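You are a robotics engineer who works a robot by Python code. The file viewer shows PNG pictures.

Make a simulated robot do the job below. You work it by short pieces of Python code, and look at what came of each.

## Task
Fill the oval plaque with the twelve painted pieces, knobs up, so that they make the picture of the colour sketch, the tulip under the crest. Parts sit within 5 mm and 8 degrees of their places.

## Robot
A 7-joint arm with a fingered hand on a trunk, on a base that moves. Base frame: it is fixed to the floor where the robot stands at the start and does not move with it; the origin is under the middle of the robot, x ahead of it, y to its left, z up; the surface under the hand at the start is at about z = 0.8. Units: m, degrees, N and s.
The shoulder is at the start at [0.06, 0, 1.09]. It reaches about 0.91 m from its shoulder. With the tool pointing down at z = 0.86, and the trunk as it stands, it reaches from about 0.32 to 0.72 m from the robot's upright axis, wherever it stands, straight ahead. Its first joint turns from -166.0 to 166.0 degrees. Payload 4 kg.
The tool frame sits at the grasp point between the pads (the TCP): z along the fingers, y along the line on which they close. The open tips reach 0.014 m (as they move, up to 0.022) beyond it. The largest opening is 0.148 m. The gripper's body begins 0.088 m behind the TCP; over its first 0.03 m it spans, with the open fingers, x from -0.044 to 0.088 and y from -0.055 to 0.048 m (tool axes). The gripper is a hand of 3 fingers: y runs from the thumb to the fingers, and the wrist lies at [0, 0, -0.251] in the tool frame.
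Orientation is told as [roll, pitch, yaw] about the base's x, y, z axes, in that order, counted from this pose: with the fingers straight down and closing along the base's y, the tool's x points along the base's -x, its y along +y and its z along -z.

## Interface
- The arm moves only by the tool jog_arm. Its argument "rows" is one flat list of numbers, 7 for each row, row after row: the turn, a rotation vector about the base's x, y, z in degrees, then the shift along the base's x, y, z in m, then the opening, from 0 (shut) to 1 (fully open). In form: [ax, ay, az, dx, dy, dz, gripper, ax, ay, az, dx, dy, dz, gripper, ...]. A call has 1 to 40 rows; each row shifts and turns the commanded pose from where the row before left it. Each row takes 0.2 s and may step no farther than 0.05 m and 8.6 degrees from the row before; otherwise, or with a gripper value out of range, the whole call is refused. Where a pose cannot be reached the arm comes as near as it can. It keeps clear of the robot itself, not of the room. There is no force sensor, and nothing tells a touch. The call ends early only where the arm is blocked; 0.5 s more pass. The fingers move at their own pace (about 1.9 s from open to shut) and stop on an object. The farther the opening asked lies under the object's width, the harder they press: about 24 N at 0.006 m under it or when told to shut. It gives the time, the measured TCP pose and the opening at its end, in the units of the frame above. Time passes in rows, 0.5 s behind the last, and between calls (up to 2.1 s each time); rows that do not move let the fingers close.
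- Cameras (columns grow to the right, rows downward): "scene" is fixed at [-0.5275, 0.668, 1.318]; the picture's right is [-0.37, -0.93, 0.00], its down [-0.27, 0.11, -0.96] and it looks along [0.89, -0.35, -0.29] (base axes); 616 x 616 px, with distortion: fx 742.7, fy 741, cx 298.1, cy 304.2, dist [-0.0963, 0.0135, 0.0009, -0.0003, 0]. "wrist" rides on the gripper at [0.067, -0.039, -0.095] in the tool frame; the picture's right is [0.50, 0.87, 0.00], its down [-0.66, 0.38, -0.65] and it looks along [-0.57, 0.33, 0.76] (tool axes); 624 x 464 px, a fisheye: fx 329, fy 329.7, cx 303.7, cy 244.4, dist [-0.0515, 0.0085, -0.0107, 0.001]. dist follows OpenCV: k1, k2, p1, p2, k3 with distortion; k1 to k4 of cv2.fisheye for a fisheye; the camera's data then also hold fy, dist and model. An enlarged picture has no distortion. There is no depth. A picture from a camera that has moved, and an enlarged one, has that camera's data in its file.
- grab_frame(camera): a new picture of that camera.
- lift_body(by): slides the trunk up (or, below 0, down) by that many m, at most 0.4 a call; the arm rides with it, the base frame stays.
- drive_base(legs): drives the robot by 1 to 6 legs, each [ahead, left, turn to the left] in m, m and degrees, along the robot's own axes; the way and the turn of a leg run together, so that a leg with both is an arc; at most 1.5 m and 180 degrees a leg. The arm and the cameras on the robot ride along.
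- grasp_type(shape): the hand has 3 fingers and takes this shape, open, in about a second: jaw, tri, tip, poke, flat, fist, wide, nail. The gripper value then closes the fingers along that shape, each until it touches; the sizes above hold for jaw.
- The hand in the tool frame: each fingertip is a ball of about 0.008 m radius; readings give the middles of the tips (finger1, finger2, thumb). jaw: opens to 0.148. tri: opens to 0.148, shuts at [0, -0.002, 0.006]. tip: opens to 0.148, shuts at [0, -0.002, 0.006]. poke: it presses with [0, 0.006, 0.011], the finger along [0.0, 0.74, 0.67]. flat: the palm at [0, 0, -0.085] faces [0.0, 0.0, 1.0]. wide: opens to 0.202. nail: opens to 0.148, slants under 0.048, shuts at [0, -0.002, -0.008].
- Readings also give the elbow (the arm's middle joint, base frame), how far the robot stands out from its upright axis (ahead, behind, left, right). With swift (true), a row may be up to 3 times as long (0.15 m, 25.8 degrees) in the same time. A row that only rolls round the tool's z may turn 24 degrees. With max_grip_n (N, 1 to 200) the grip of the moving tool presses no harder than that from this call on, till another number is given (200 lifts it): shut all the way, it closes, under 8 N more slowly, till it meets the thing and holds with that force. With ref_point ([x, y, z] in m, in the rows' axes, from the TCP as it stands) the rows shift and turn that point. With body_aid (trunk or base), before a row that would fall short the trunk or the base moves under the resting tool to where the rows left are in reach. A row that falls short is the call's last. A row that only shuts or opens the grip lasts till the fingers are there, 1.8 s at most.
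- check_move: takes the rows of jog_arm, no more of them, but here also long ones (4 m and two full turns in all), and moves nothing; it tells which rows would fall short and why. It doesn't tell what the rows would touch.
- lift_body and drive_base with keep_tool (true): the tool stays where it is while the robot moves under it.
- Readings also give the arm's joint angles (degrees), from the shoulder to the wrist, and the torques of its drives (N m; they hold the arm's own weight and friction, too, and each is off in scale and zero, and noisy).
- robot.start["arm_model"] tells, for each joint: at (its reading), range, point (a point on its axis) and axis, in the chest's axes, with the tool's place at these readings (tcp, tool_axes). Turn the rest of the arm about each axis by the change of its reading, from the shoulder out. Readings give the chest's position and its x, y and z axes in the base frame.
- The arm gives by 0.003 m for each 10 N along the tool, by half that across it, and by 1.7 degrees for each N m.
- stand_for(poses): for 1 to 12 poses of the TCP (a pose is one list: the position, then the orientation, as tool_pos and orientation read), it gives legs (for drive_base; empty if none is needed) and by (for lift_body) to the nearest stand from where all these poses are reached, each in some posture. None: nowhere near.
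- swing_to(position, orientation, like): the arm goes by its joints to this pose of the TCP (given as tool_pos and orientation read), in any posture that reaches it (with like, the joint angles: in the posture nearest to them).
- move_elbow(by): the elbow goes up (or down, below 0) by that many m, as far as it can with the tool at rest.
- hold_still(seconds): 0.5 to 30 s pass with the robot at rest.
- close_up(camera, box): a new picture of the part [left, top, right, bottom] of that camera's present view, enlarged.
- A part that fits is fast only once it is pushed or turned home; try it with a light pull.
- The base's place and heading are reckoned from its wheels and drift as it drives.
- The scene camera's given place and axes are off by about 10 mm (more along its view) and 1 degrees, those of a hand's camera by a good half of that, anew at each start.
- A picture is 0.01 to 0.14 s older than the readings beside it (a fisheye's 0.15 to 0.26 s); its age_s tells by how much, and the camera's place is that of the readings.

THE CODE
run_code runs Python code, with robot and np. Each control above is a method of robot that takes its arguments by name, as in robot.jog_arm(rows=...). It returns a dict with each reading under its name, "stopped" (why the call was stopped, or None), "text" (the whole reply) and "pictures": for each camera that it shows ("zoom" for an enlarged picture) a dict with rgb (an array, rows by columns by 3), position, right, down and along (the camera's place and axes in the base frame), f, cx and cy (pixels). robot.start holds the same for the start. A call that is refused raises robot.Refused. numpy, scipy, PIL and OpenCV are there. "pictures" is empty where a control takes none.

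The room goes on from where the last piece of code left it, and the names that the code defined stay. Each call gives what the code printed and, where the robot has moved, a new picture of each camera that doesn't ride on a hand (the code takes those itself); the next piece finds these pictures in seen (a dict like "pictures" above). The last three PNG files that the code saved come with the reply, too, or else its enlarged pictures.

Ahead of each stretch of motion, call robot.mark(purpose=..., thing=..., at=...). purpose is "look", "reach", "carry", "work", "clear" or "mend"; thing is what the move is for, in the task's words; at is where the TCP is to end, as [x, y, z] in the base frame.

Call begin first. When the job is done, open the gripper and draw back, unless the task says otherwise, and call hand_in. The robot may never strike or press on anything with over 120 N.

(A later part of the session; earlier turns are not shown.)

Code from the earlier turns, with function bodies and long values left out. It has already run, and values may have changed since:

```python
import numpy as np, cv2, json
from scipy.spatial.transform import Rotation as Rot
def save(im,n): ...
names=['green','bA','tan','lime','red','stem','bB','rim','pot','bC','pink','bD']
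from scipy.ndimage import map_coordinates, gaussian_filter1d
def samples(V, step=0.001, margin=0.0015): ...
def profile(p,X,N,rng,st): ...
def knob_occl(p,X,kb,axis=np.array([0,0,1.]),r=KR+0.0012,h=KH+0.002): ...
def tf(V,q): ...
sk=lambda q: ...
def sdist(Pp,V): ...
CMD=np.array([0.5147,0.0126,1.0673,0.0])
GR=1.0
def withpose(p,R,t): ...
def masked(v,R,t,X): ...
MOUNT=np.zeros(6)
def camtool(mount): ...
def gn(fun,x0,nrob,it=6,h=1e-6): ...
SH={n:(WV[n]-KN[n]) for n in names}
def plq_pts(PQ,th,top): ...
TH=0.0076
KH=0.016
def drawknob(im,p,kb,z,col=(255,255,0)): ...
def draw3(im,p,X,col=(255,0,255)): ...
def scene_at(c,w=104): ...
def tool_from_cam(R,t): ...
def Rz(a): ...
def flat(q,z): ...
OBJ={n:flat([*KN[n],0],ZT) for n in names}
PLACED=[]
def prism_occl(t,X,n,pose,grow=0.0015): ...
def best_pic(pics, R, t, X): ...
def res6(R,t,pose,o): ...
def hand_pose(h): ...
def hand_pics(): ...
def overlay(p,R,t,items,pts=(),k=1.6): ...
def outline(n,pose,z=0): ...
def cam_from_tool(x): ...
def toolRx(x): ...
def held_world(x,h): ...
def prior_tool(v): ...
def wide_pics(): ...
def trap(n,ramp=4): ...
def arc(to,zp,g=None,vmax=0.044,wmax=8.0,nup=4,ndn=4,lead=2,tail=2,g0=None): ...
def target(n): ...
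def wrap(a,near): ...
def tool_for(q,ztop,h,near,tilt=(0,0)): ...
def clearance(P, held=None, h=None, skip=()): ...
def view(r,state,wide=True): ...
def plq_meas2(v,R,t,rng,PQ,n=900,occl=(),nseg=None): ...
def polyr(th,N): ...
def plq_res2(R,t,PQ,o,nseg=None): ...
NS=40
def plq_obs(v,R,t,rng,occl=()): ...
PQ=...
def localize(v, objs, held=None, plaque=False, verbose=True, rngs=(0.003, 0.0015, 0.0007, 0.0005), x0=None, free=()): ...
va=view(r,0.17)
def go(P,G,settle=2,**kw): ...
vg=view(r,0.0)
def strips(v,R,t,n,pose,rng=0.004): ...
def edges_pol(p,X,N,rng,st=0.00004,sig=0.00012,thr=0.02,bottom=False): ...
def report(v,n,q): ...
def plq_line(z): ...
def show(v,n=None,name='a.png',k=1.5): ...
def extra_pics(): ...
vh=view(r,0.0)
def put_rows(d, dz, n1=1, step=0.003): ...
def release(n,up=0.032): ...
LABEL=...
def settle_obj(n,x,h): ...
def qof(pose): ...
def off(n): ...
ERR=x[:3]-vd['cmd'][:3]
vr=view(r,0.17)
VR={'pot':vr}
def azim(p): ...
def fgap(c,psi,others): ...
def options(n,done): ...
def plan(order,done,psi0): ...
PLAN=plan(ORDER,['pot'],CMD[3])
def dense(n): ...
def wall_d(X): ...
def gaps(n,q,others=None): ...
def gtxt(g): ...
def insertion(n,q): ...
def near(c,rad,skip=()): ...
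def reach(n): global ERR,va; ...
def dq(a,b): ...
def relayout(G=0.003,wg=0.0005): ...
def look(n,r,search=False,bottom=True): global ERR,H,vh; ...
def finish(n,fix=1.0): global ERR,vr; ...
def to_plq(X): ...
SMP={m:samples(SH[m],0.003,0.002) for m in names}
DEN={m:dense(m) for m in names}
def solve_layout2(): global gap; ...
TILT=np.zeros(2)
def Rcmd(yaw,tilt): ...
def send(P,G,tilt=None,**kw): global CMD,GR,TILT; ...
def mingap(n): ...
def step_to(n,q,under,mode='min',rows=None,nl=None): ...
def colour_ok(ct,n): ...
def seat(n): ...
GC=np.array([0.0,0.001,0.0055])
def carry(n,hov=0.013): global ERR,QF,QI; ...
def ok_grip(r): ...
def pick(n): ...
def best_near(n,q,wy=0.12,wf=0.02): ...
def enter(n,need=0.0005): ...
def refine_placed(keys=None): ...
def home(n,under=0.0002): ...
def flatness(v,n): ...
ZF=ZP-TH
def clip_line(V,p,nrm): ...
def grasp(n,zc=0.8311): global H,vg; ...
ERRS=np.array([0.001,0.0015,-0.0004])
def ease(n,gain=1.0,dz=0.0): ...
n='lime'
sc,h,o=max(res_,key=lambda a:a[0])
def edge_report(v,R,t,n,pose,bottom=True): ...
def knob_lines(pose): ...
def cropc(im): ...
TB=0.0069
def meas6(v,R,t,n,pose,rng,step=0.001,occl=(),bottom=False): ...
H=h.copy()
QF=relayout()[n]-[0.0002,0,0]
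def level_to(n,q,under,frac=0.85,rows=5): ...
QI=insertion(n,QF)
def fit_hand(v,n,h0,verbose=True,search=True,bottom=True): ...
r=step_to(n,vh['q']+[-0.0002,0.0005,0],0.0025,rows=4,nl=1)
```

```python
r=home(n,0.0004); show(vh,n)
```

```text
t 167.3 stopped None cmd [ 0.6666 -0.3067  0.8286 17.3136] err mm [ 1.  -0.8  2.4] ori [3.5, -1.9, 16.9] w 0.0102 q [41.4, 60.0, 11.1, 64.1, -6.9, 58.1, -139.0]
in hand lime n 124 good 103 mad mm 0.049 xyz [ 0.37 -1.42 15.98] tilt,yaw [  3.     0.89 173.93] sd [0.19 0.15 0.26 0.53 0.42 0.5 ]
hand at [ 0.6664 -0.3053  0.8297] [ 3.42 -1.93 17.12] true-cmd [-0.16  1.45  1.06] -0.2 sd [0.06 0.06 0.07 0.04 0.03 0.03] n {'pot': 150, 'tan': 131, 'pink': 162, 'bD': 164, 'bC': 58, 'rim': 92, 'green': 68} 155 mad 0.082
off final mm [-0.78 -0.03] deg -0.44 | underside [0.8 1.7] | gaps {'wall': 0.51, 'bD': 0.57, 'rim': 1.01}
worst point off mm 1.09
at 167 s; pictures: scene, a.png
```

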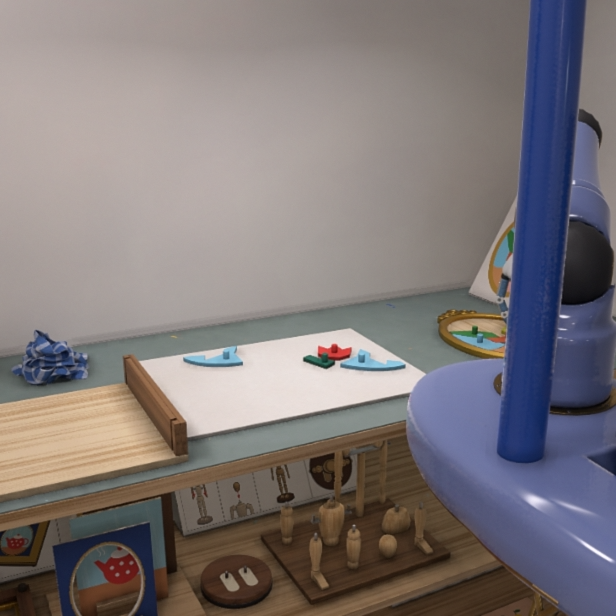

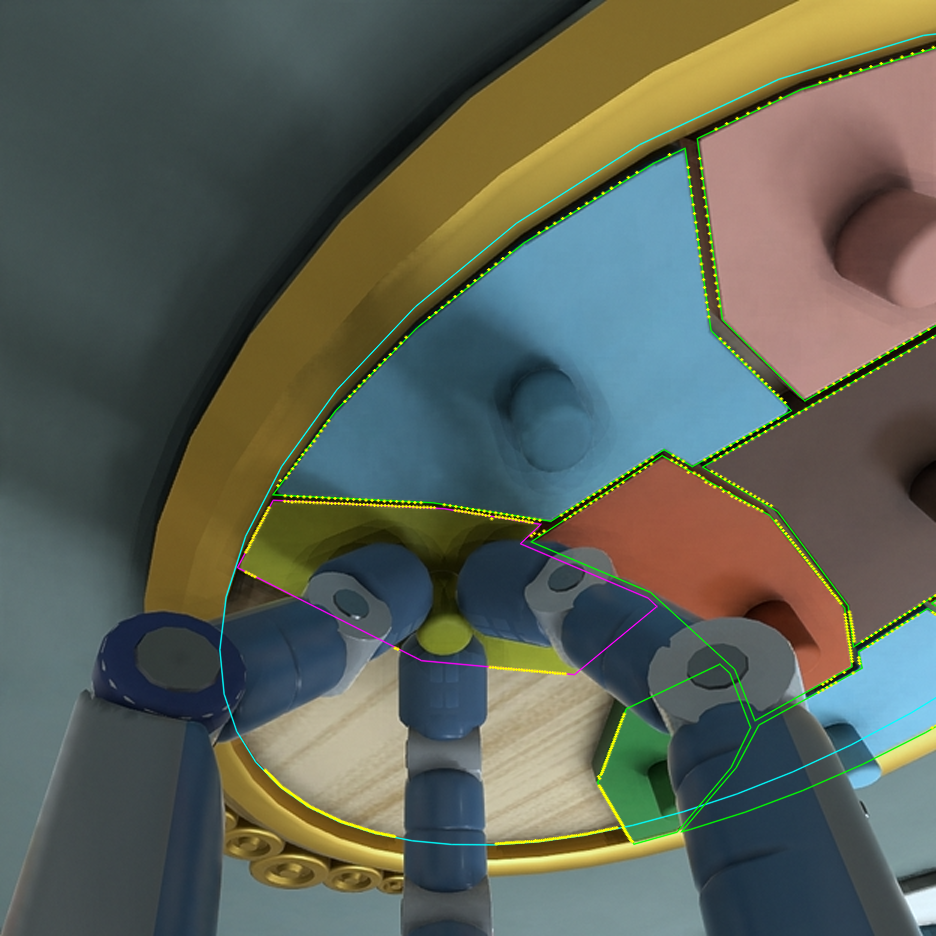

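```python
r=finish(n,fix=0.0); flatness(vr,n); show(vr); ZP=refine_placed(); ZF=ZP-TH
```

```text
t 169.0 stopped None cmd [ 0.6666 -0.3067  0.8596 17.3136] err mm [ 1.6 -1.3  2.6] ori [3.5, -2.0, 16.9] w 0.0251 q [41.6, 57.2, 11.5, 64.1, -6.8, 61.0, -138.9]
hand at [ 0.6663 -0.3053  0.8602] [ 3.41 -1.97 17.12] true-cmd [-0.26  1.38  0.58] -0.19 sd [0.07 0.06 0.08 0.04 0.03 0.03] n {'pot': 180, 'tan': 145, 'pink': 162, 'bD': 164, 'bC': 85, 'rim': 98, 'green': 83, 'lime': 88} 155 mad 0.084
   lime moved [ 0.09 -0.21] 0.45 sd [0.18 0.27 0.19]
lime lies: off nominal (array([ 0.06, -0.82]), np.float64(0.21)) off final [-0.69 -0.24  0.01] {'wall': 0.39, 'bD': 0.53, 'rim': 0.76}
  flat? lime n 153 dz 1.51 tilt [-1.45  0.31] sd [1.22 0.95 1.51]
joint: mad 0.045 top z 0.81234 ZP 0.81245
   pot change [ 0.11  0.   -0.02] off nominal (array([ 0.29, -0.18]), np.float64(-0.35))
   tan change [ 0.16  0.01 -0.01] off nominal (array([-0.04, -0.02]), np.float64(-0.05))
   pink change [ 0.14 -0.04 -0.02] off nominal (array([-0.05, -0.66]), np.float64(0.33))
   bD change [ 0.18 -0.01  0.07] off nominal (array([ 0.77, -0.44]), np.float64(-0.27))
   bC change [ 0.23  0.09 -0.07] off nominal (array([-0.05,  1.15]), np.float64(-0.37))
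   rim change [0.12 0.08 0.  ] off nominal (array([ 0.14, -0.47]), np.float64(0.56))
   green change [0.34 0.08 0.07] off nominal (array([0.36, 0.45]), np.float64(0.4))
   lime change [ 0.16 -0.07 -0.04] off nominal (array([ 0.22, -0.89]), np.float64(0.17))
   pot {'tan': 1.2, 'pink': 1.71, 'bD': 1.27, 'bC': 3.03, 'rim': 0.79}
   tan {'wall': 1.19, 'pot': 1.2, 'pink': 2.21, 'bC': 1.06}
   pink {'wall': 0.59, 'pot': 1.71, 'tan': 2.21, 'bD': 1.78}
   bD {'wall': 0.47, 'pot': 1.27, 'pink': 1.78, 'rim': 0.95, 'lime': 0.49}
   bC {'wall': -0.22, 'pot': 3.03, 'tan': 1.06, 'rim': 1.86, 'green': 1.56}
   rim {'pot': 0.79, 'bD': 0.95, 'bC': 1.86, 'green': 1.71, 'lime': 0.78}
   green {'wall': 0.19, 'bC': 1.56, 'rim': 1.71}
   lime {'wall': 0.26, 'bD': 0.49, 'rim': 0.78}
at 169 s; pictures: scene, a.png
```

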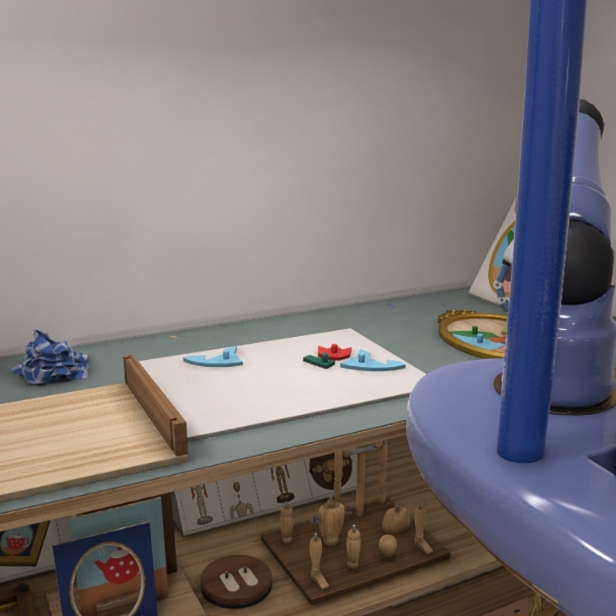

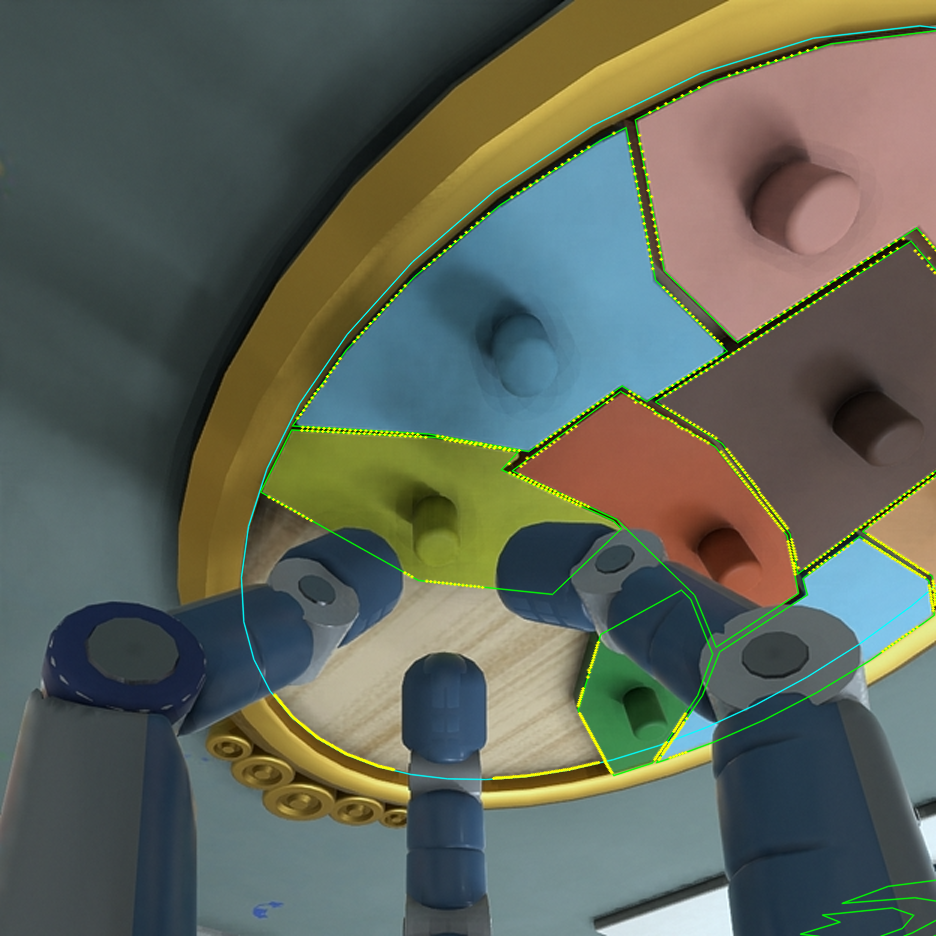

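```python
def reach(n):
    global ERR,va
    ERR=ERRS.copy(); kb=OBJ[n][1]; T=np.r_[kb+[0,0,0.038]-ERR,PLAN[n][0]]
    P,G=arc(T,0.872,0.17,lead=0,tail=2,nup=3,ndn=4); print(len(P),clearance(P))
    robot.mark(purpose='reach',thing=LABEL[n],at=[float(kb[0]),float(kb[1]),float(kb[2]+0.016)])
    r=go(P,G,tilt=(0,0)); va=view(r,0.17); x=localize(va,[n])
    ERR=x[:3]-CMD[:3]; print('knob from tool axis mm',np.round((OBJ[n][1]-x[:3])*1000,2)); return r
ERRS=np.array([0.0013,0.0017,-0.0003]); ERRP=np.array([-0.0008,0.002,0.0])
n='bA'; r=pick(n); show(vh,n); print('piece tilt',np.round(np.degrees(held_world(vh['x'],H)[0][:2,2]),2))
```

```text
21 (np.float64(0.0119), ('finger-knob', 'bA', 20))
t 173.8 stopped None cmd [ 0.7243  0.3122  0.8529 60.    ] err mm [ 2.  -0.3  0.8] ori [0.1, 0.0, 59.7] w 0.0251 q [-19.4, 62.7, 18.5, 55.5, -18.2, 64.3, -113.5]
hand at [0.726  0.313  0.8534] [ 0.12  0.05 59.65] true-cmd [1.68 0.82 0.54] -0.35 sd [0.13 0.15 0.25 0.11 0.1  0.08] n {'bA': 183}  mad 0.057
knob from tool axis mm [ -0.38   0.88 -38.84]
t 176.3 stopped None cmd [ 0.7248  0.3127  0.8311 60.    ] err mm [-0.5  0.2  0.7] ori [0.1, 0.1, 59.7] w 0.0062 q [-19.6, 64.8, 18.3, 55.2, -18.5, 62.5, -113.3]
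[[0.0111, 0.0066, 0.0067], [-0.0102, 0.0058, 0.0063], [0.0002, -0.0106, 0.0062]]
in hand bA n 435 good 338 mad mm 0.052 xyz [ 0.43  0.75 16.41] tilt,yaw [  0.38  -0.09 -59.73] sd [0.11 0.18 0.19 0.33 0.17 0.12]
final-nominal [ 0.58  0.25 -0.17] {'wall': 0.72, 'green': 1.23} 
insert-final [-0.21 -2.66 -0.96] {'wall': 1.78, 'green': 1.77}
23 (np.float64(0.0171), ('piece-knob', 'green', 22))
t 181.4 stopped None cmd [  0.7176  -0.1974   0.8417 -49.0438] err mm [ 2.3 -1.4  1. ] ori [-0.1, 0.0, -49.3] w 0.0069 q [19.4, 55.8, -5.1, 69.4, 5.2, 55.0, -66.0]
in hand bA n 416 good 340 mad mm 0.053 xyz [ 0.56  0.49 16.03] tilt,yaw [  1.28   0.3  -60.23] sd [0.12 0.18 0.2  0.32 0.16 0.12]
hand at [ 0.7177 -0.1952  0.8414] [  0.01   0.08 -49.15] true-cmd [ 0.03  2.21 -0.32] -0.11 sd [0.08 0.06 0.13 0.06 0.05 0.04] n {'pot': 67, 'bD': 101, 'bC': 118, 'rim': 156, 'green': 146, 'lime': 167} 68 mad 0.103
off final mm [ 0.09 -2.57] deg -1.56 | underside [12.2 14.6] | gaps {'wall': 2.06, 'green': 1.19}
piece tilt [1.2  0.54]
at 181 s; pictures: scene, r.png, g.png, a.png
```

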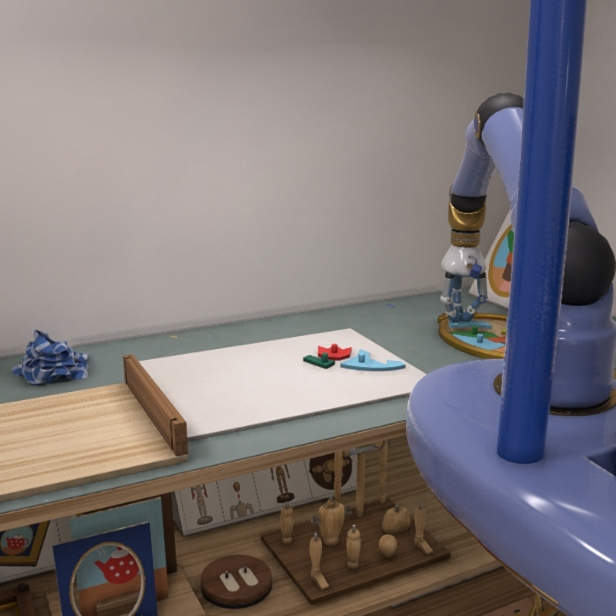

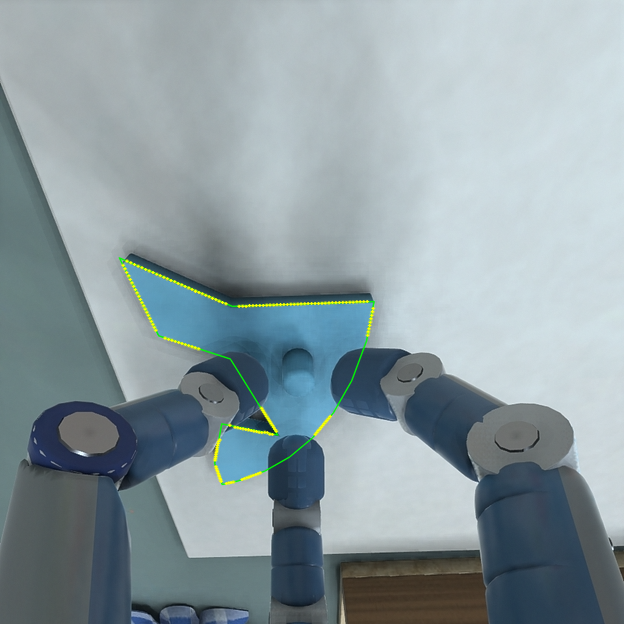

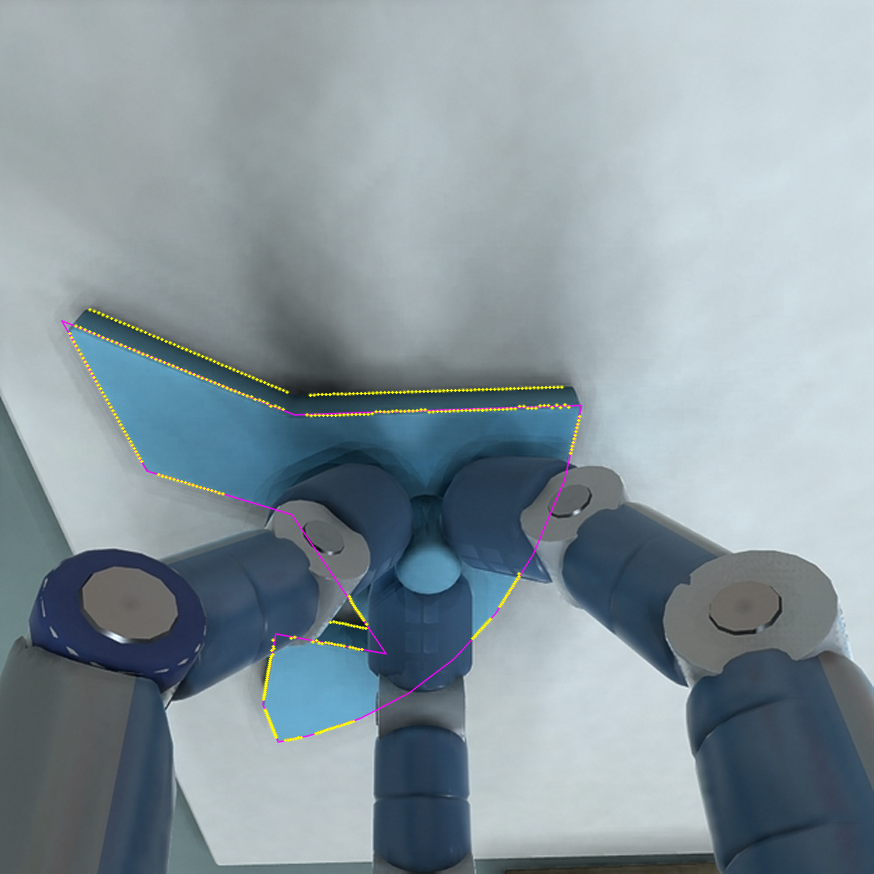

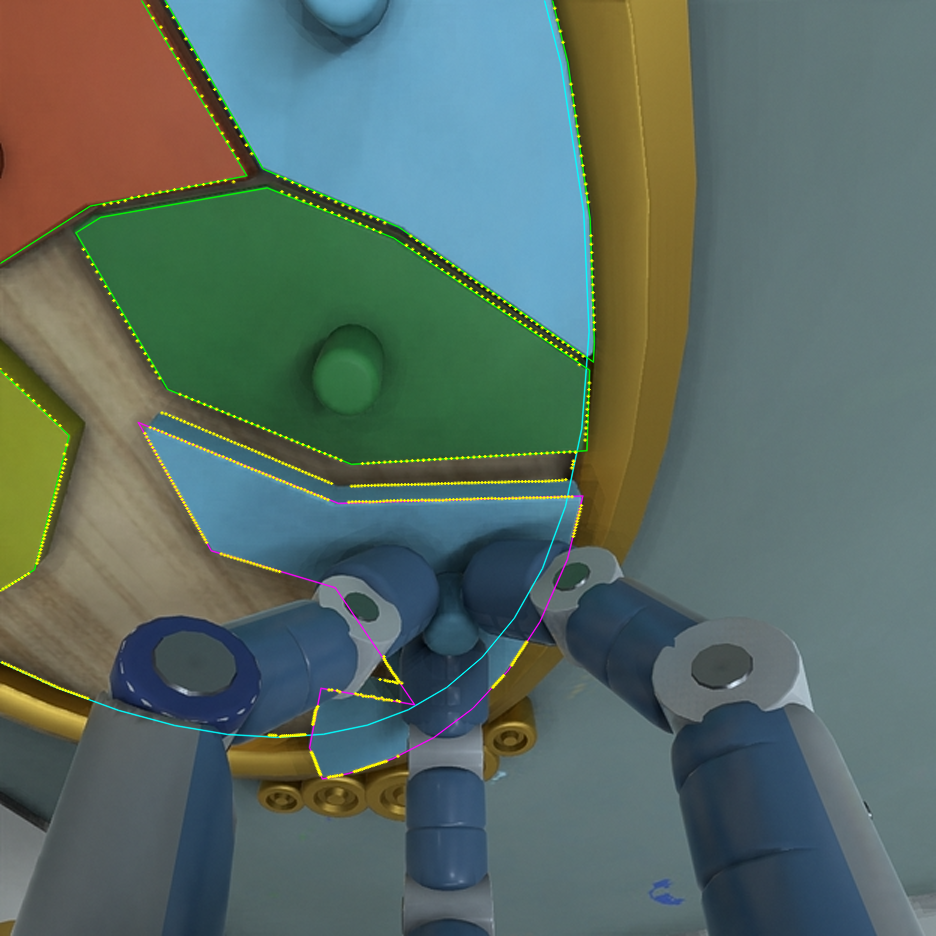

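```python
r=step_to(n,best_near(n,vh['q'],wy=5,wf=0),0.002,rows=5,nl=1); show(vh,n)
QF=relayout(wg=0.0002)[n]; print('final',np.round(dq(QF,target(n))*[1e3,1e3,57.3],2),gtxt(gaps(n,QF)))
```

```text
shift [-0.32 -2.57 -0.02] {'wall': 2.3, 'green': 2.29}
t 182.9 stopped None cmd [  0.7173  -0.1997   0.8315 -49.0668] err mm [1.1 0.7 0.8] ori [-0.1, -0.1, -49.3] w 0.0069 q [19.7, 56.7, -5.0, 69.4, 5.2, 54.0, -66.3]
in hand bA n 281 good 239 mad mm 0.039 xyz [ 0.52  0.54 16.03] tilt,yaw [  1.35   0.32 -60.28] sd [0.12 0.15 0.17 0.28 0.15 0.11]
hand at [ 0.7166 -0.1974  0.8322] [  0.05   0.01 -49.1 ] true-cmd [-0.78  2.25  0.72] -0.03 sd [0.07 0.06 0.12 0.06 0.04 0.04] n {'pot': 64, 'bD': 85, 'bC': 122, 'rim': 153, 'green': 146, 'lime': 161} 69 mad 0.093
off final mm [-0.93 -4.82] deg -1.56 | underside [3.1 5.5] | gaps {'wall': 2.98, 'green': 1.54}
final [ 1.18  0.39 -0.21] {'wall': 0.19, 'green': 1.51}
at 183 s; pictures: scene, a.png
```

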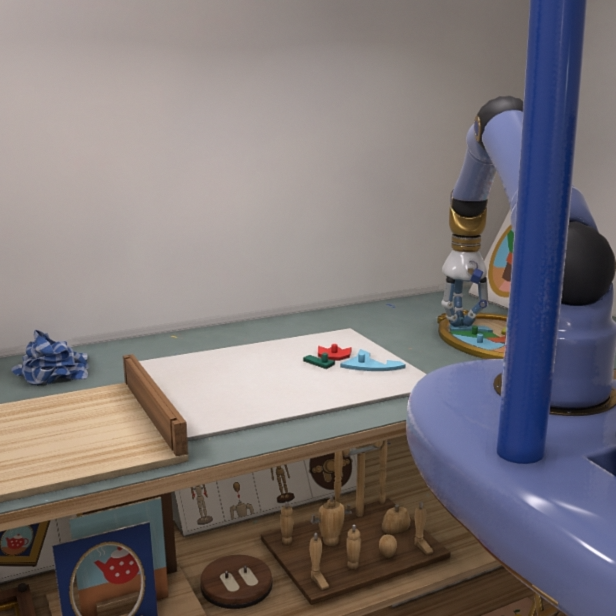

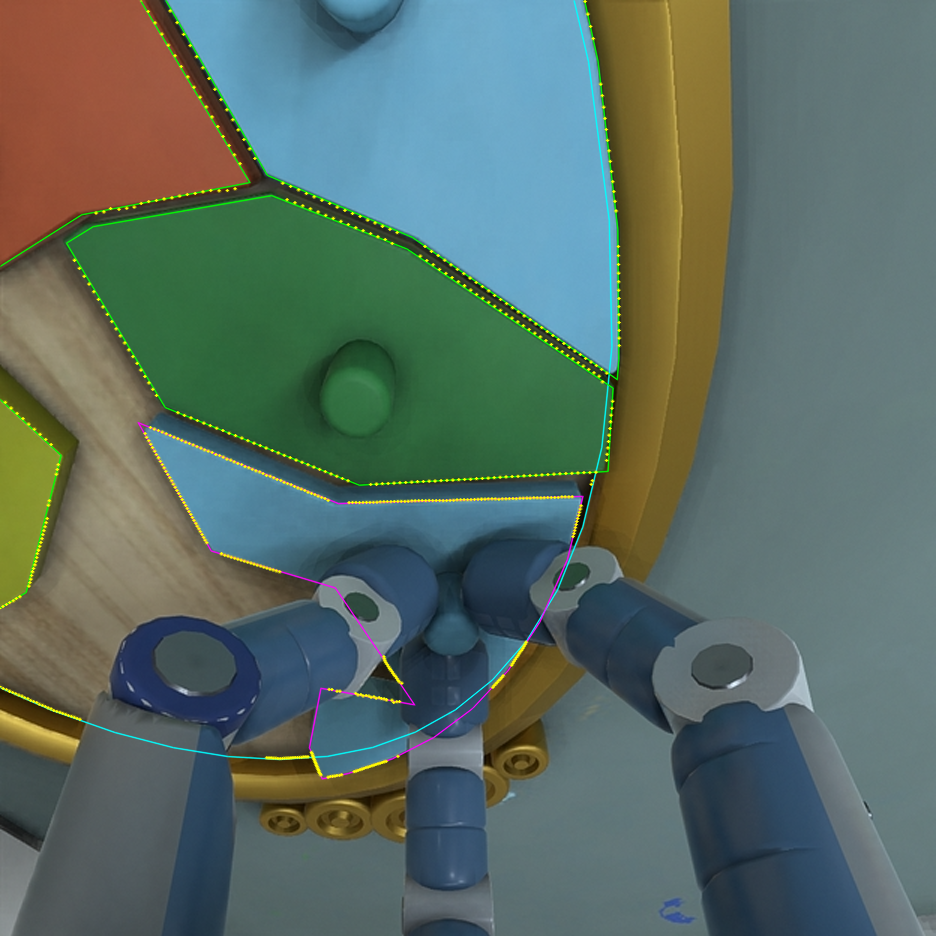

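```python
QF=QF+[-0.0002,0.0001,0]
r=home(n,0.0004); show(vh,n)
```

```text
t 184.6 stopped None cmd [  0.7186  -0.1949   0.8282 -47.5482] err mm [ 1.6 -0.2  1.1] ori [0.2, -0.1, -47.8] w 0.007 q [19.5, 56.9, -4.6, 69.7, 4.9, 53.5, -67.1]
in hand bA n 282 good 241 mad mm 0.035 xyz [ 0.6   0.52 16.08] tilt,yaw [  0.71  -0.21 -60.51] sd [0.12 0.15 0.17 0.28 0.15 0.11]
hand at [ 0.7178 -0.1928  0.8285] [  0.11  -0.   -47.6 ] true-cmd [-0.81  2.11  0.39] -0.05 sd [0.07 0.06 0.11 0.06 0.04 0.04] n {'pot': 60, 'bD': 87, 'bC': 118, 'rim': 156, 'green': 146, 'lime': 167} 78 mad 0.085
off final mm [ 0.03 -0.37] deg -0.26 | underside [-0.1  0.8] | gaps {'wall': 0.55, 'green': 1.26}
worst point off mm 0.67
at 185 s; pictures: scene, a.png
```

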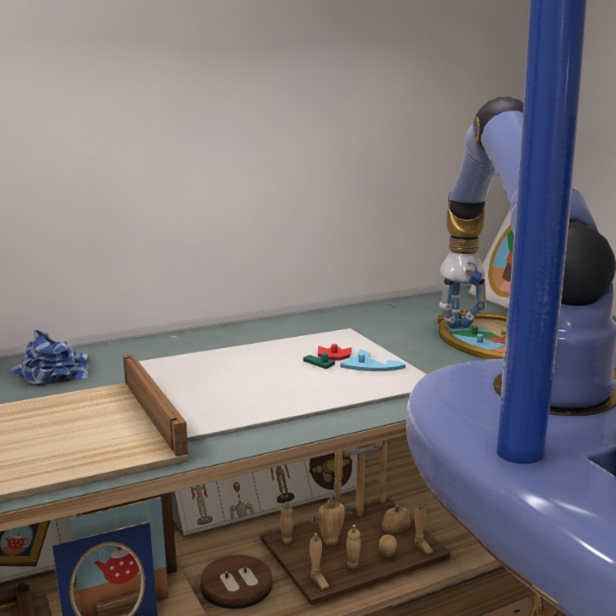

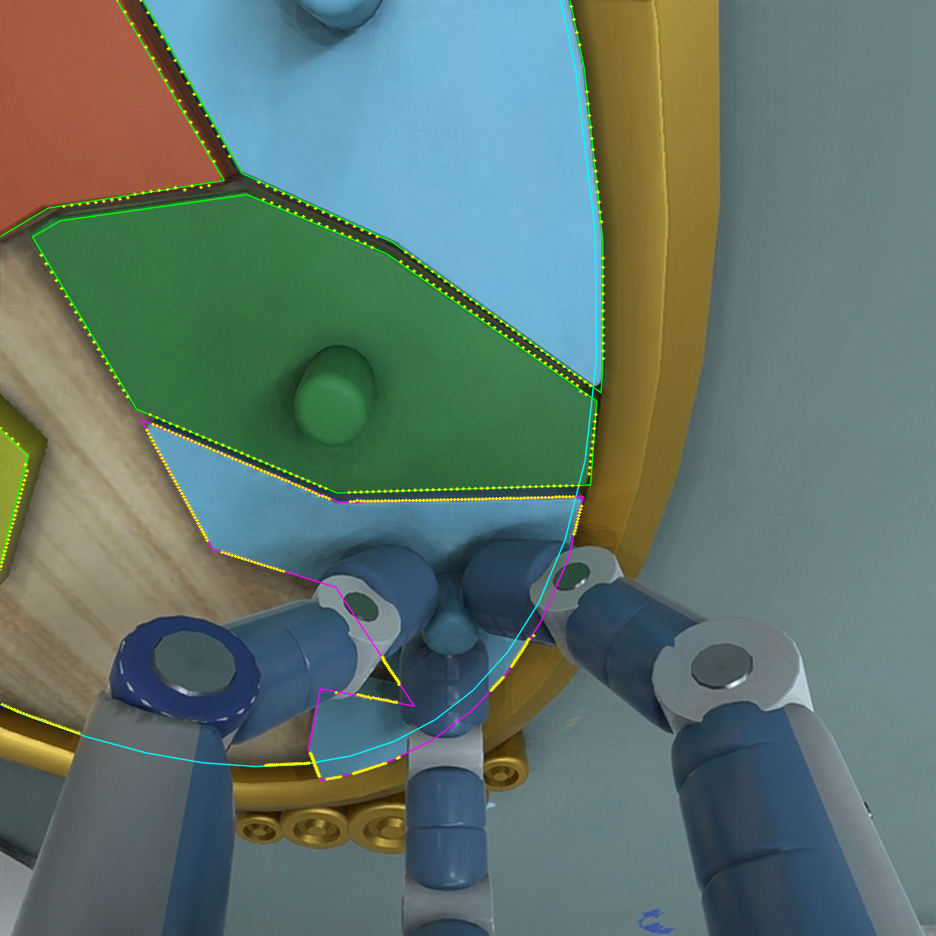

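```python
r=finish(n,fix=1.2); flatness(vr,n); show(vr); ZP=refine_placed(); ZF=ZP-TH
Lq=relayout(wg=0.0002)
for m,qq in Lq.items():
    X=tf(DEN[m],qq); g={'wall':wall_d(X).min()}
    for k in names:
        if k!=m: g[k]=sdist(X,tf(SH[k],Lq[k] if k in Lq else qof(OBJ[k])))[0].min()
    print(m,np.round(dq(qq,target(m))*[1e3,1e3,57.3],2),gtxt(g))
```

```text
t 187.5 stopped None cmd [  0.7185  -0.1944   0.8599 -47.2354] err mm [0.4 0.7 0.7] ori [0.1, 0.0, -47.8] w 0.0247 q [18.4, 54.0, -6.5, 69.7, 6.3, 56.5, -67.9]
hand at [ 0.7175 -0.1924  0.8596] [  0.06  -0.01 -47.62] true-cmd [-1.06  2.09 -0.36] -0.39 sd [0.08 0.07 0.12 0.05 0.05 0.03] n {'pot': 89, 'pink': 24, 'bD': 120, 'bC': 119, 'rim': 156, 'green': 146, 'lime': 166, 'bA': 175} 49 mad 0.101
   bA moved [ 0.08 -0.54] 0.11 sd [0.1  0.09 0.1 ]
bA lies: off nominal (array([ 1.06, -0.07]), np.float64(-0.11)) off final [ 0.08 -0.56  0.1 ] {'wall': 0.23, 'green': 1.86}
  flat? bA n 298 dz 0.07 tilt [-0.82  0.35] sd [0.26 0.41 0.21]
joint: mad 0.05 top z 0.81236 ZP 0.81234
   pot change [ 0.07  0.   -0.01] off nominal (array([ 0.36, -0.18]), np.float64(-0.36))
   tan change [ 0.07 -0.03 -0.01] off nominal (array([ 0.02, -0.05]), np.float64(-0.06))
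   pink change [0.11 0.01 0.03] off nominal (array([ 0.06, -0.65]), np.float64(0.36))
   bD change [0.11 0.08 0.04] off nominal (array([ 0.88, -0.36]), np.float64(-0.23))
   bC change [ 0.07 -0.11  0.1 ] off nominal (array([0.01, 1.04]), np.float64(-0.27))
   rim change [ 0.03  0.16 -0.05] off nominal (array([ 0.17, -0.3 ]), np.float64(0.51))
   green change [-0.09 -0.1  -0.01] off nominal (array([0.27, 0.35]), np.float64(0.4))
   lime change [-0.06  0.26 -0.03] off nominal (array([ 0.17, -0.63]), np.float64(0.13))
   bA change [-0.04  0.   -0.01] off nominal (array([ 1.02, -0.06]), np.float64(-0.13))
   pot {'tan': 1.17, 'pink': 1.68, 'bD': 1.21, 'bC': 2.86, 'rim': 0.72}
   tan {'wall': 1.25, 'pot': 1.17, 'pink': 2.18, 'bC': 1.08}
   pink {'wall': 0.67, 'pot': 1.68, 'tan': 2.18, 'bD': 1.77}
   bD {'wall': 0.55, 'pot': 1.21, 'pink': 1.77, 'rim': 0.89, 'lime': 0.45}
   bC {'wall': -0.04, 'pot': 2.86, 'tan': 1.08, 'rim': 1.73, 'green': 1.57}
   rim {'pot': 0.72, 'bD': 0.89, 'bC': 1.73, 'green': 1.63, 'lime': 0.78}
   green {'wall': 0.33, 'bC': 1.57, 'rim': 1.63, 'bA': 1.81}
   lime {'wall': 0.51, 'bD': 0.45, 'rim': 0.78}
   bA {'wall': 0.28, 'green': 1.81}
red [ 0.75 -0.43 -0.08] {'bA': 1.06, 'stem': 1.51, 'bB': 1.16}
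stem [ 0.52 -0.2  -0.27] {'green': 1.54, 'bA': 1.57, 'lime': 1.53, 'red': 1.55, 'bB': 1.41, 'rim': 1.6}
bB [ 0.78 -0.77  0.02] {'wall': 0.19, 'bA': 2.02, 'lime': 1.57, 'red': 1.16, 'stem': 1.7}
at 188 s; pictures: scene, a.png
```

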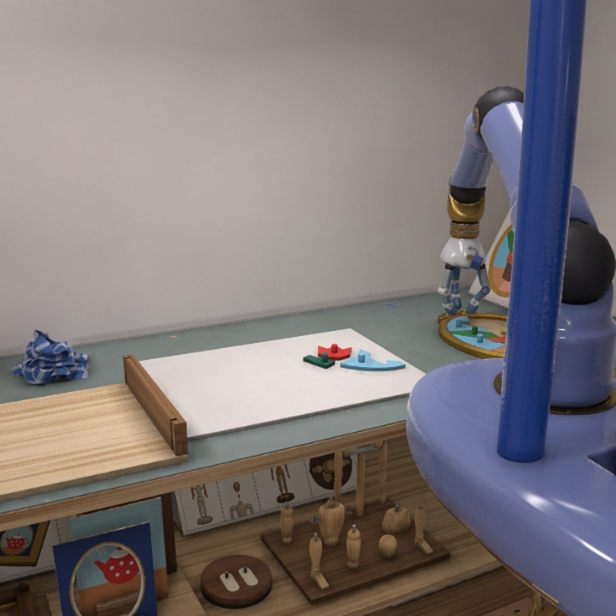

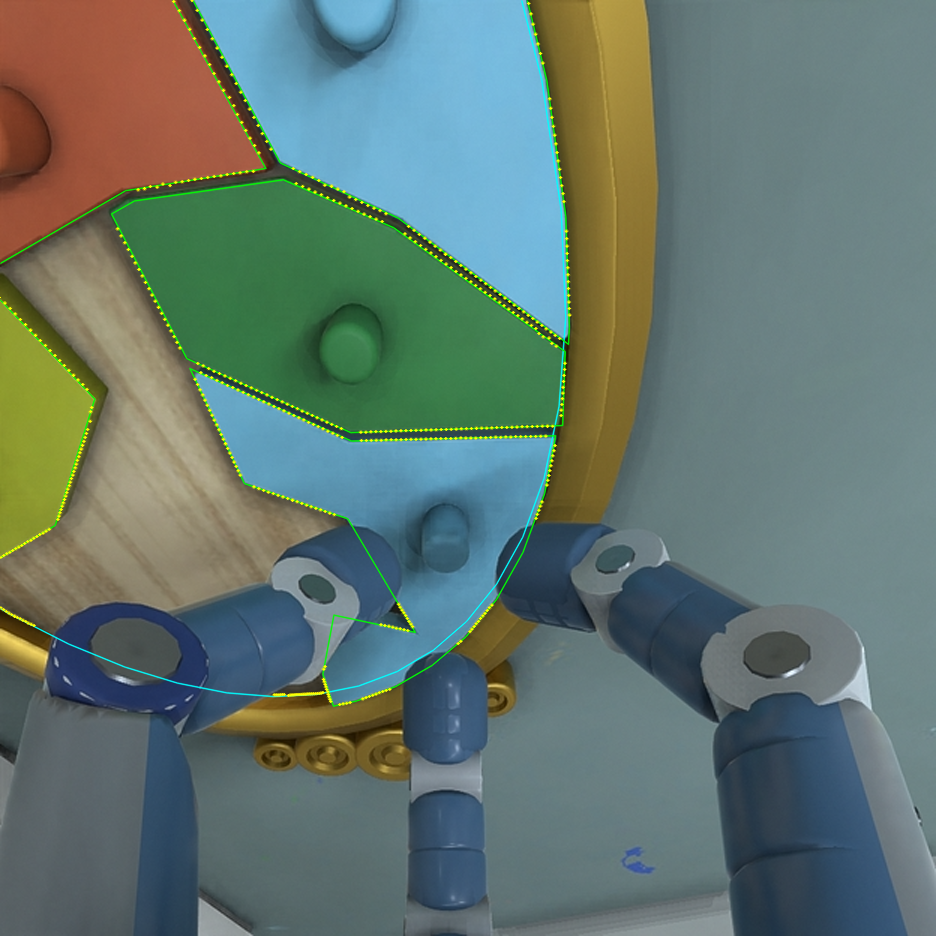

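```python
_rl=relayout
def carry(n,hov=0.013):
    global QF,QI,ERR
    QF=relayout(wg=0.0002)[n]; QI=insertion(n,QF); print('final-nominal',np.round(dq(QF,target(n))*[1e3,1e3,57.3],2),gtxt(gaps(n,QF)),'\ninsert-final',np.round(dq(QI,QF)*[1e3,1e3,57.3],2),gtxt(gaps(n,QI)))
    ERR=ERRP.copy(); T=tool_for(QI,ZP+hov,H,PLAN[n][1]); T[:3]-=ERR
    P,G=arc(T,0.876,vmax=0.04,tail=3,ndn=5); c=clearance(P,n,H); print(len(P),c); assert c[0]>0.003
    robot.mark(purpose='carry',thing=LABEL[n],at=[float(QF[0]),float(QF[1]),0.828])
    r=go(P,G); assert r['grip_width']>0.004,'lost it'
    look(n,r,search=True); print('piece tilt',np.round(np.degrees(held_world(vh['x'],H)[0][:2,2]),2)); return r
ERRS=np.array([0.0005,0.0015,-0.0003])
n='bB'; r=pick(n); show(vh,n)
```

```text
13 (np.float64(0.0119), ('finger-knob', 'bB', 12))
t 190.6 stopped None cmd [  0.6133   0.0889   0.8529 -50.    ] err mm [1.1 0.3 2. ] ori [-0.1, 0.0, -50.4] w 0.0247 q [-12.7, 35.0, -5.2, 109.3, 5.0, 35.9, -35.3]
hand at [0.6151 0.0912 0.8531] [ -0.01  -0.   -50.33] true-cmd [1.87 2.28 0.18] -0.33 sd [0.14 0.14 0.28 0.11 0.11 0.12] n {'bB': 155}  mad 0.034
knob from tool axis mm [ -1.37  -0.78 -38.48]
t 193.2 stopped None cmd [  0.6117   0.0877   0.8311 -50.    ] err mm [ 1.2 -0.6  2.4] ori [-0.1, 0.0, -50.4] w 0.0077 q [-12.1, 37.6, -4.8, 109.8, 5.2, 32.8, -35.7]
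[[0.0103, 0.0065, 0.0057], [-0.0101, 0.0059, 0.0062], [0.0003, -0.011, 0.0058]]
in hand bB n 388 good 329 mad mm 0.038 xyz [ 0.84  1.23 16.48] tilt,yaw [-0.24  0.14 50.44] sd [0.09 0.17 0.2  0.29 0.21 0.2 ]
final-nominal [ 0.78 -0.77  0.02] {'wall': 0.19, 'lime': 1.57, 'bA': 2.02} 
insert-final [-0.7   0.79  0.01] {'wall': 1.2, 'lime': 1.31, 'bA': 1.38}
34 (np.float64(0.0164), ('piece-knob', 'lime', 32))
t 200.6 stopped None cmd [   0.7154   -0.3046    0.8418 -246.9486] err mm [ 0.7 -0.7 -0. ] ori [-0.2, 0.1, 112.5] w 0.0078 q [14.5, 72.0, -45.1, 49.7, 45.3, 71.7, 108.3]
in hand bB n 364 good 241 mad mm 0.113 xyz [ 1.14  1.09 16.19] tilt,yaw [-0.29 -0.45 49.3 ] sd [0.1  0.18 0.2  0.3  0.25 0.19]
hand at [ 0.7143 -0.3025  0.841 ] [  -0.11    0.1  -246.82] true-cmd [-1.06  2.06 -0.87] 0.12 sd [0.24 0.16 0.24 0.05 0.06 0.06] n {'pot': 80, 'tan': 52, 'pink': 77, 'bD': 53, 'bC': 25, 'rim': 107, 'green': 56, 'lime': 41, 'bA': 50} 17 mad 0.078
off final mm [-0.73  0.73] deg -1.01 | underside [12.2 12.9] | gaps {'wall': 0.19, 'lime': 0.7, 'bA': 2.04}
piece tilt [ 0.31 -0.24]
at 201 s; pictures: scene, r.png, g.png, a.png
```

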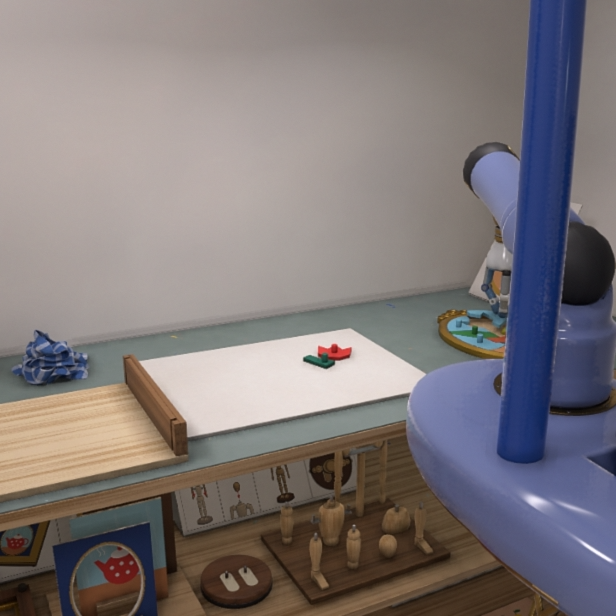

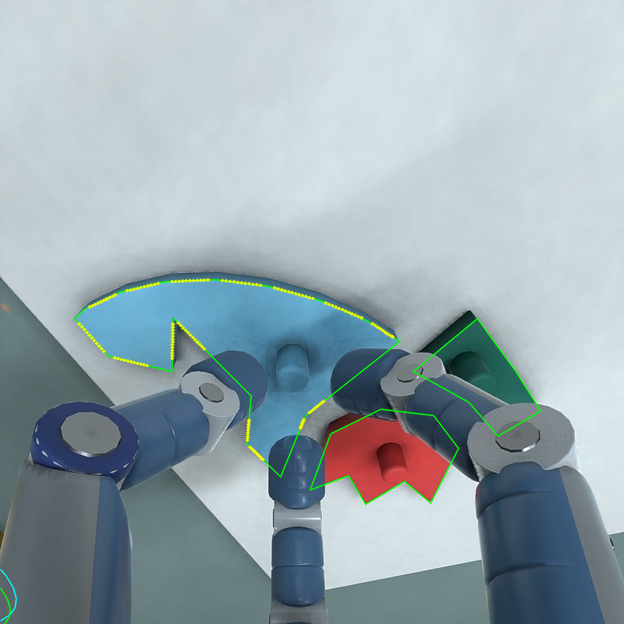

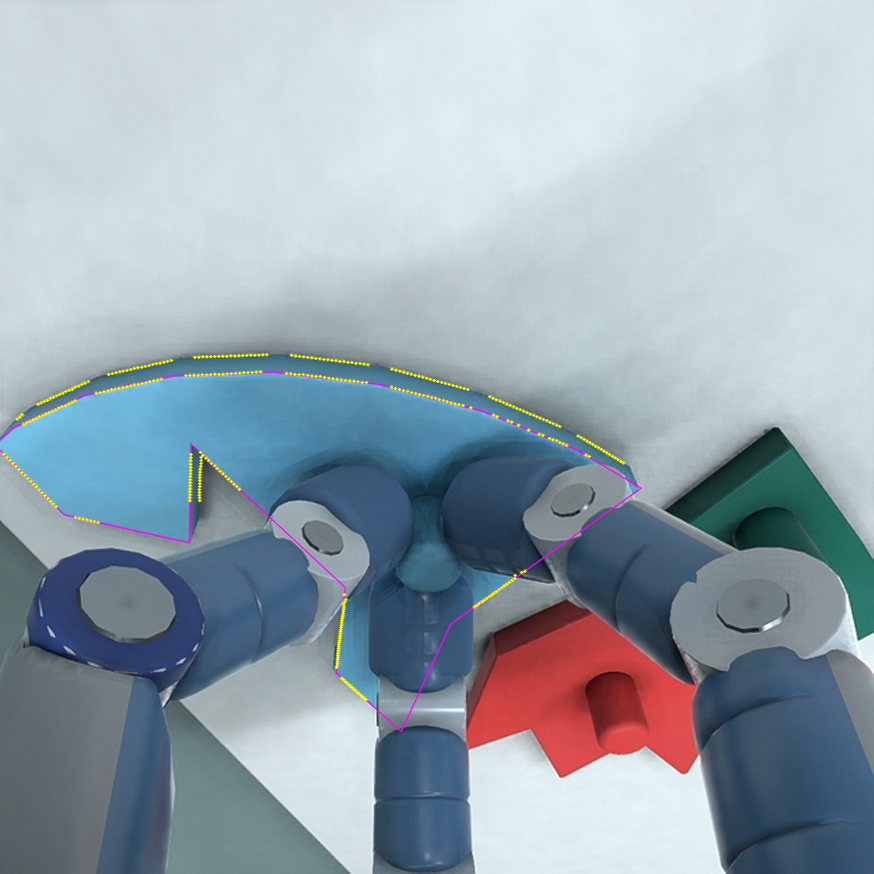

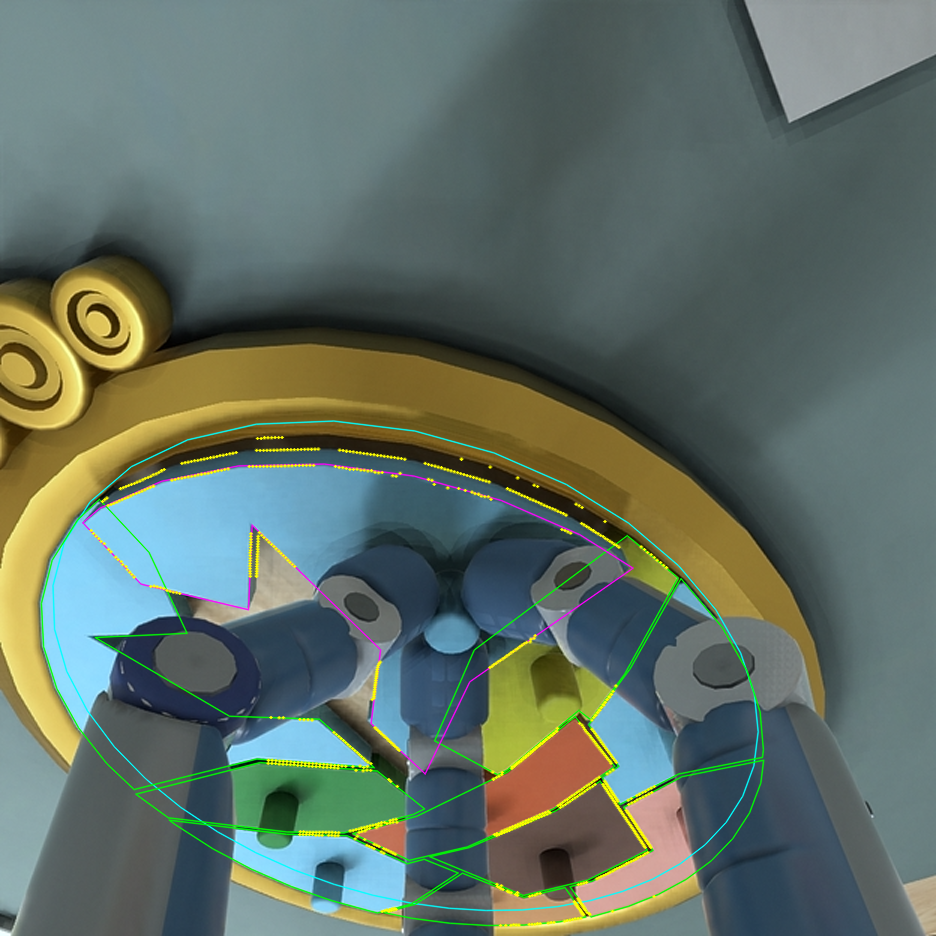

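```python
_plq_obs1=plq_obs
def rim_edge(v,R,t,rng,occl):
    n_=900; th=(np.arange(n_)+0.5)*2*np.pi/n_; X,N=plq_pts(PQ,th,np.ones(n_)); X=X-N*(1-polyr(th,NS))[:,None]*0.115; w=((t-X)*N).sum(1)/(t[2]-X[:,2])
    ok=(w>0.1)&~masked(v,R,t,X)
    for m,pm in occl:
        if pm[1][2]>ZP+0.0012: ok&=~prism_occl(t,X,m,pm,0.0005)
        ok&=~knob_occl(dict(position=t),X,pm[1],pm[0][:,2])
    kk=best_pic(v['pics'],R,t,X); out=[(np.zeros(0),np.zeros(0),np.zeros((0,3)))]
    for jp in set(kk[ok])-{-1}:
        q=ok&(kk==jp); s,pr,o=profile(withpose(v['pics'][jp],R,t),X[q],N[q],rng+0.0008,0.00005)
        f=pr[...,0]-pr[...,2]; g=gaussian_filter1d(f,2.5,axis=1,order=1,mode='nearest')*(np.abs(s)<=rng); j=g.argmax(1); k=np.arange(q.sum())
        po=pr[k,np.clip(j+8,None,len(s)-1)]; pi=pr[k,j-8]
        o&=(po[:,2]<0.45*po[:,0])&(po[:,1]>0.6*po[:,0])&(po[:,1]<0.95*po[:,0])&((po[:,0]-po[:,2])>1.8*(pi[:,0]-pi[:,2])+8)&(np.abs(s[j])<rng-0.0001)
        d=(X[q]+N[q]*s[j][:,None]-t)@R.T; d/=np.linalg.norm(d,axis=1,keepdims=True); out.append((th[q][o],np.ones(o.sum()),d[o]))
    return [np.concatenate(q) for q in zip(*out)]
# check the feature on earlier, well located views
for k in ('tan','bC','green','lime'):
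    v_=VR[k]; R,t=cam_from_tool(v_['x']); o=rim_edge(v_,R,t,0.001,[(m,OBJ[m]) for m in PLACED[:PLACED.index(k)+1]]); e=plq_res2(R,t,PQ,o,NS)[0]*1000; print(k,len(e),np.round(np.percentile(e,[10,50,90]),2))
def plq_obs(v,R,t,rng,occl=()):
    a=_plq_obs1(v,R,t,rng,occl); b=rim_edge(v,R,t,min(rng,0.0015),occl); k=~np.isin(b[0],a[0])
    return [np.concatenate([x,y[k]]) for x,y in zip(a,b)]
look(n,r); show(vh,n)
save(np.clip(strips(vh,*camtool(MOUNT),n,hand_pose(H),0.003)*1.2,0,255).astype(np.uint8),'b.png')
```

```text
tan 151 [-0.02  0.01  0.04]
bC 133 [0.14 0.18 0.21]
green 99 [-0.04  0.    0.14]
lime 105 [0.06 0.13 0.25]
in hand bB n 335 good 247 mad mm 0.068 xyz [ 1.16  0.95 16.27] tilt,yaw [-0.49 -0.65 49.37] sd [0.1  0.18 0.21 0.32 0.23 0.21]
hand at [ 0.7141 -0.3025  0.8403] [  -0.1     0.05 -246.91] true-cmd [-1.34  2.03 -1.57] 0.04 sd [0.09 0.09 0.11 0.04 0.04 0.05] n {'pot': 113, 'tan': 50, 'pink': 93, 'bD': 54, 'bC': 66, 'rim': 119, 'green': 67, 'lime': 40, 'bA': 106} 175 mad 0.073
off final mm [-0.95  0.79] deg -1.01 | underside [11.2 12.5] | gaps {'wall': 0.42, 'lime': 0.49, 'bA': 2.03}
at 201 s; pictures: a.png, b.png
```

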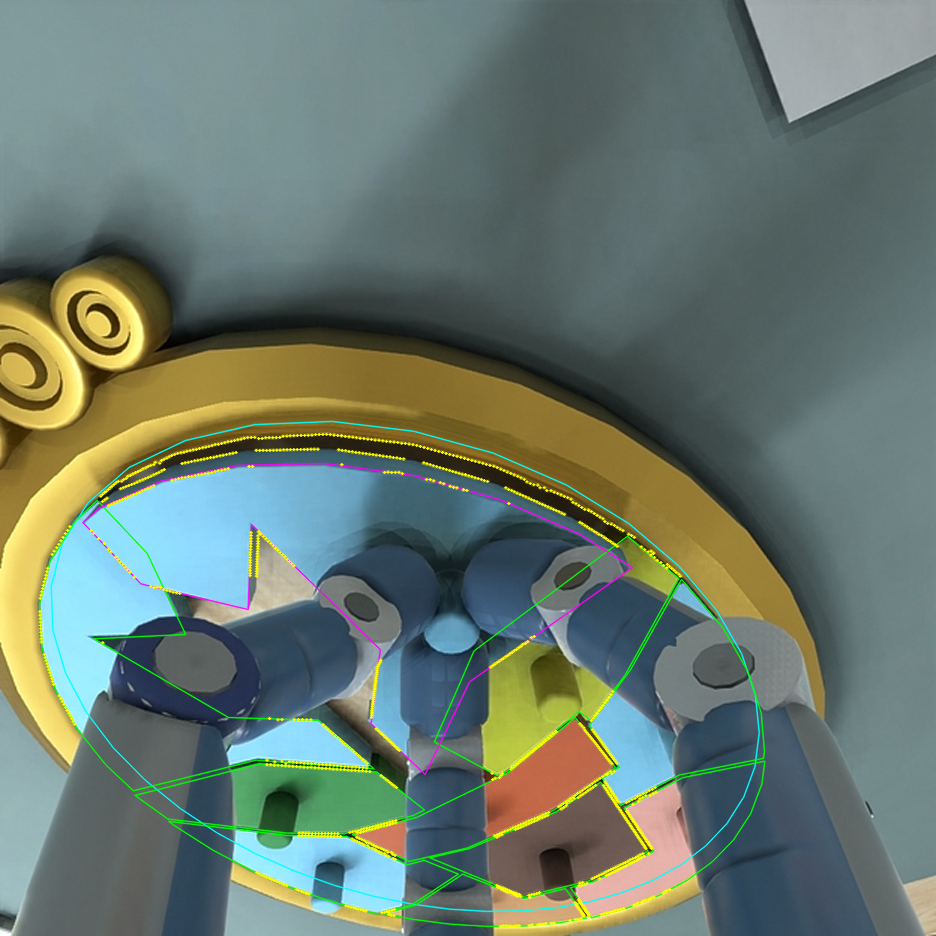

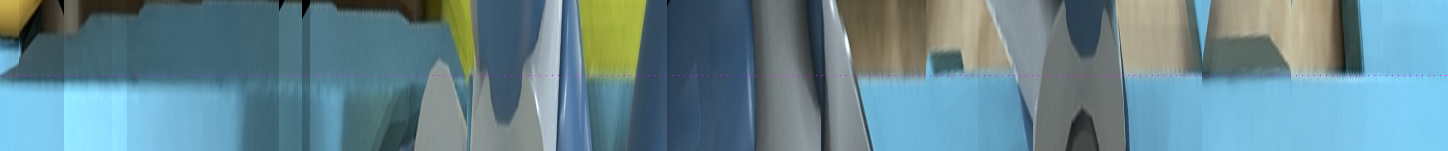

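```python
def enter(n,need=0.0005):
    r=step_to(n,best_near(n,vh['q'],wy=0.02,wf=0.005),0.0090,rows=4,nl=4)
    if mingap(n)>need:
        q=vh['q'] if mingap(n)>0.001 else best_near(n,vh['q'],wy=5,wf=0)
        r=step_to(n,q,0.0025,rows=4,nl=1); return r,True
    return r,False
r,ok=enter(n); show(vh,n); print(ok)
```

```text
shift [0.22 0.02 1.03] {'wall': 1.24, 'lime': 1.28, 'bA': 1.36}
t 201.9 stopped None cmd [   0.7155   -0.3046    0.8396 -245.921 ] err mm [ 0.9 -0.1  0.6] ori [-0.2, 0.0, 113.5] w 0.0078 q [14.6, 72.2, -44.9, 49.5, 45.1, 71.6, 107.4]
in hand bB n 375 good 253 mad mm 0.087 xyz [ 1.14  1.01 16.21] tilt,yaw [-0.37 -0.47 49.29] sd [0.1  0.18 0.21 0.32 0.23 0.21]
hand at [ 0.7146 -0.3019  0.8385] [  -0.19    0.02 -246.36] true-cmd [-0.94  2.61 -1.1 ] -0.44 sd [0.1  0.11 0.14 0.05 0.06 0.06] n {'pot': 68, 'tan': 19, 'pink': 38, 'bD': 43, 'bC': 23, 'rim': 77, 'green': 57, 'lime': 19, 'bA': 111} 170 mad 0.071
off final mm [-0.4   1.36] deg -0.56 | underside [ 9.7 10.5] | gaps {'wall': 0.45, 'lime': 1.38, 'bA': 1.09}
False
at 202 s; pictures: scene, a.png
```

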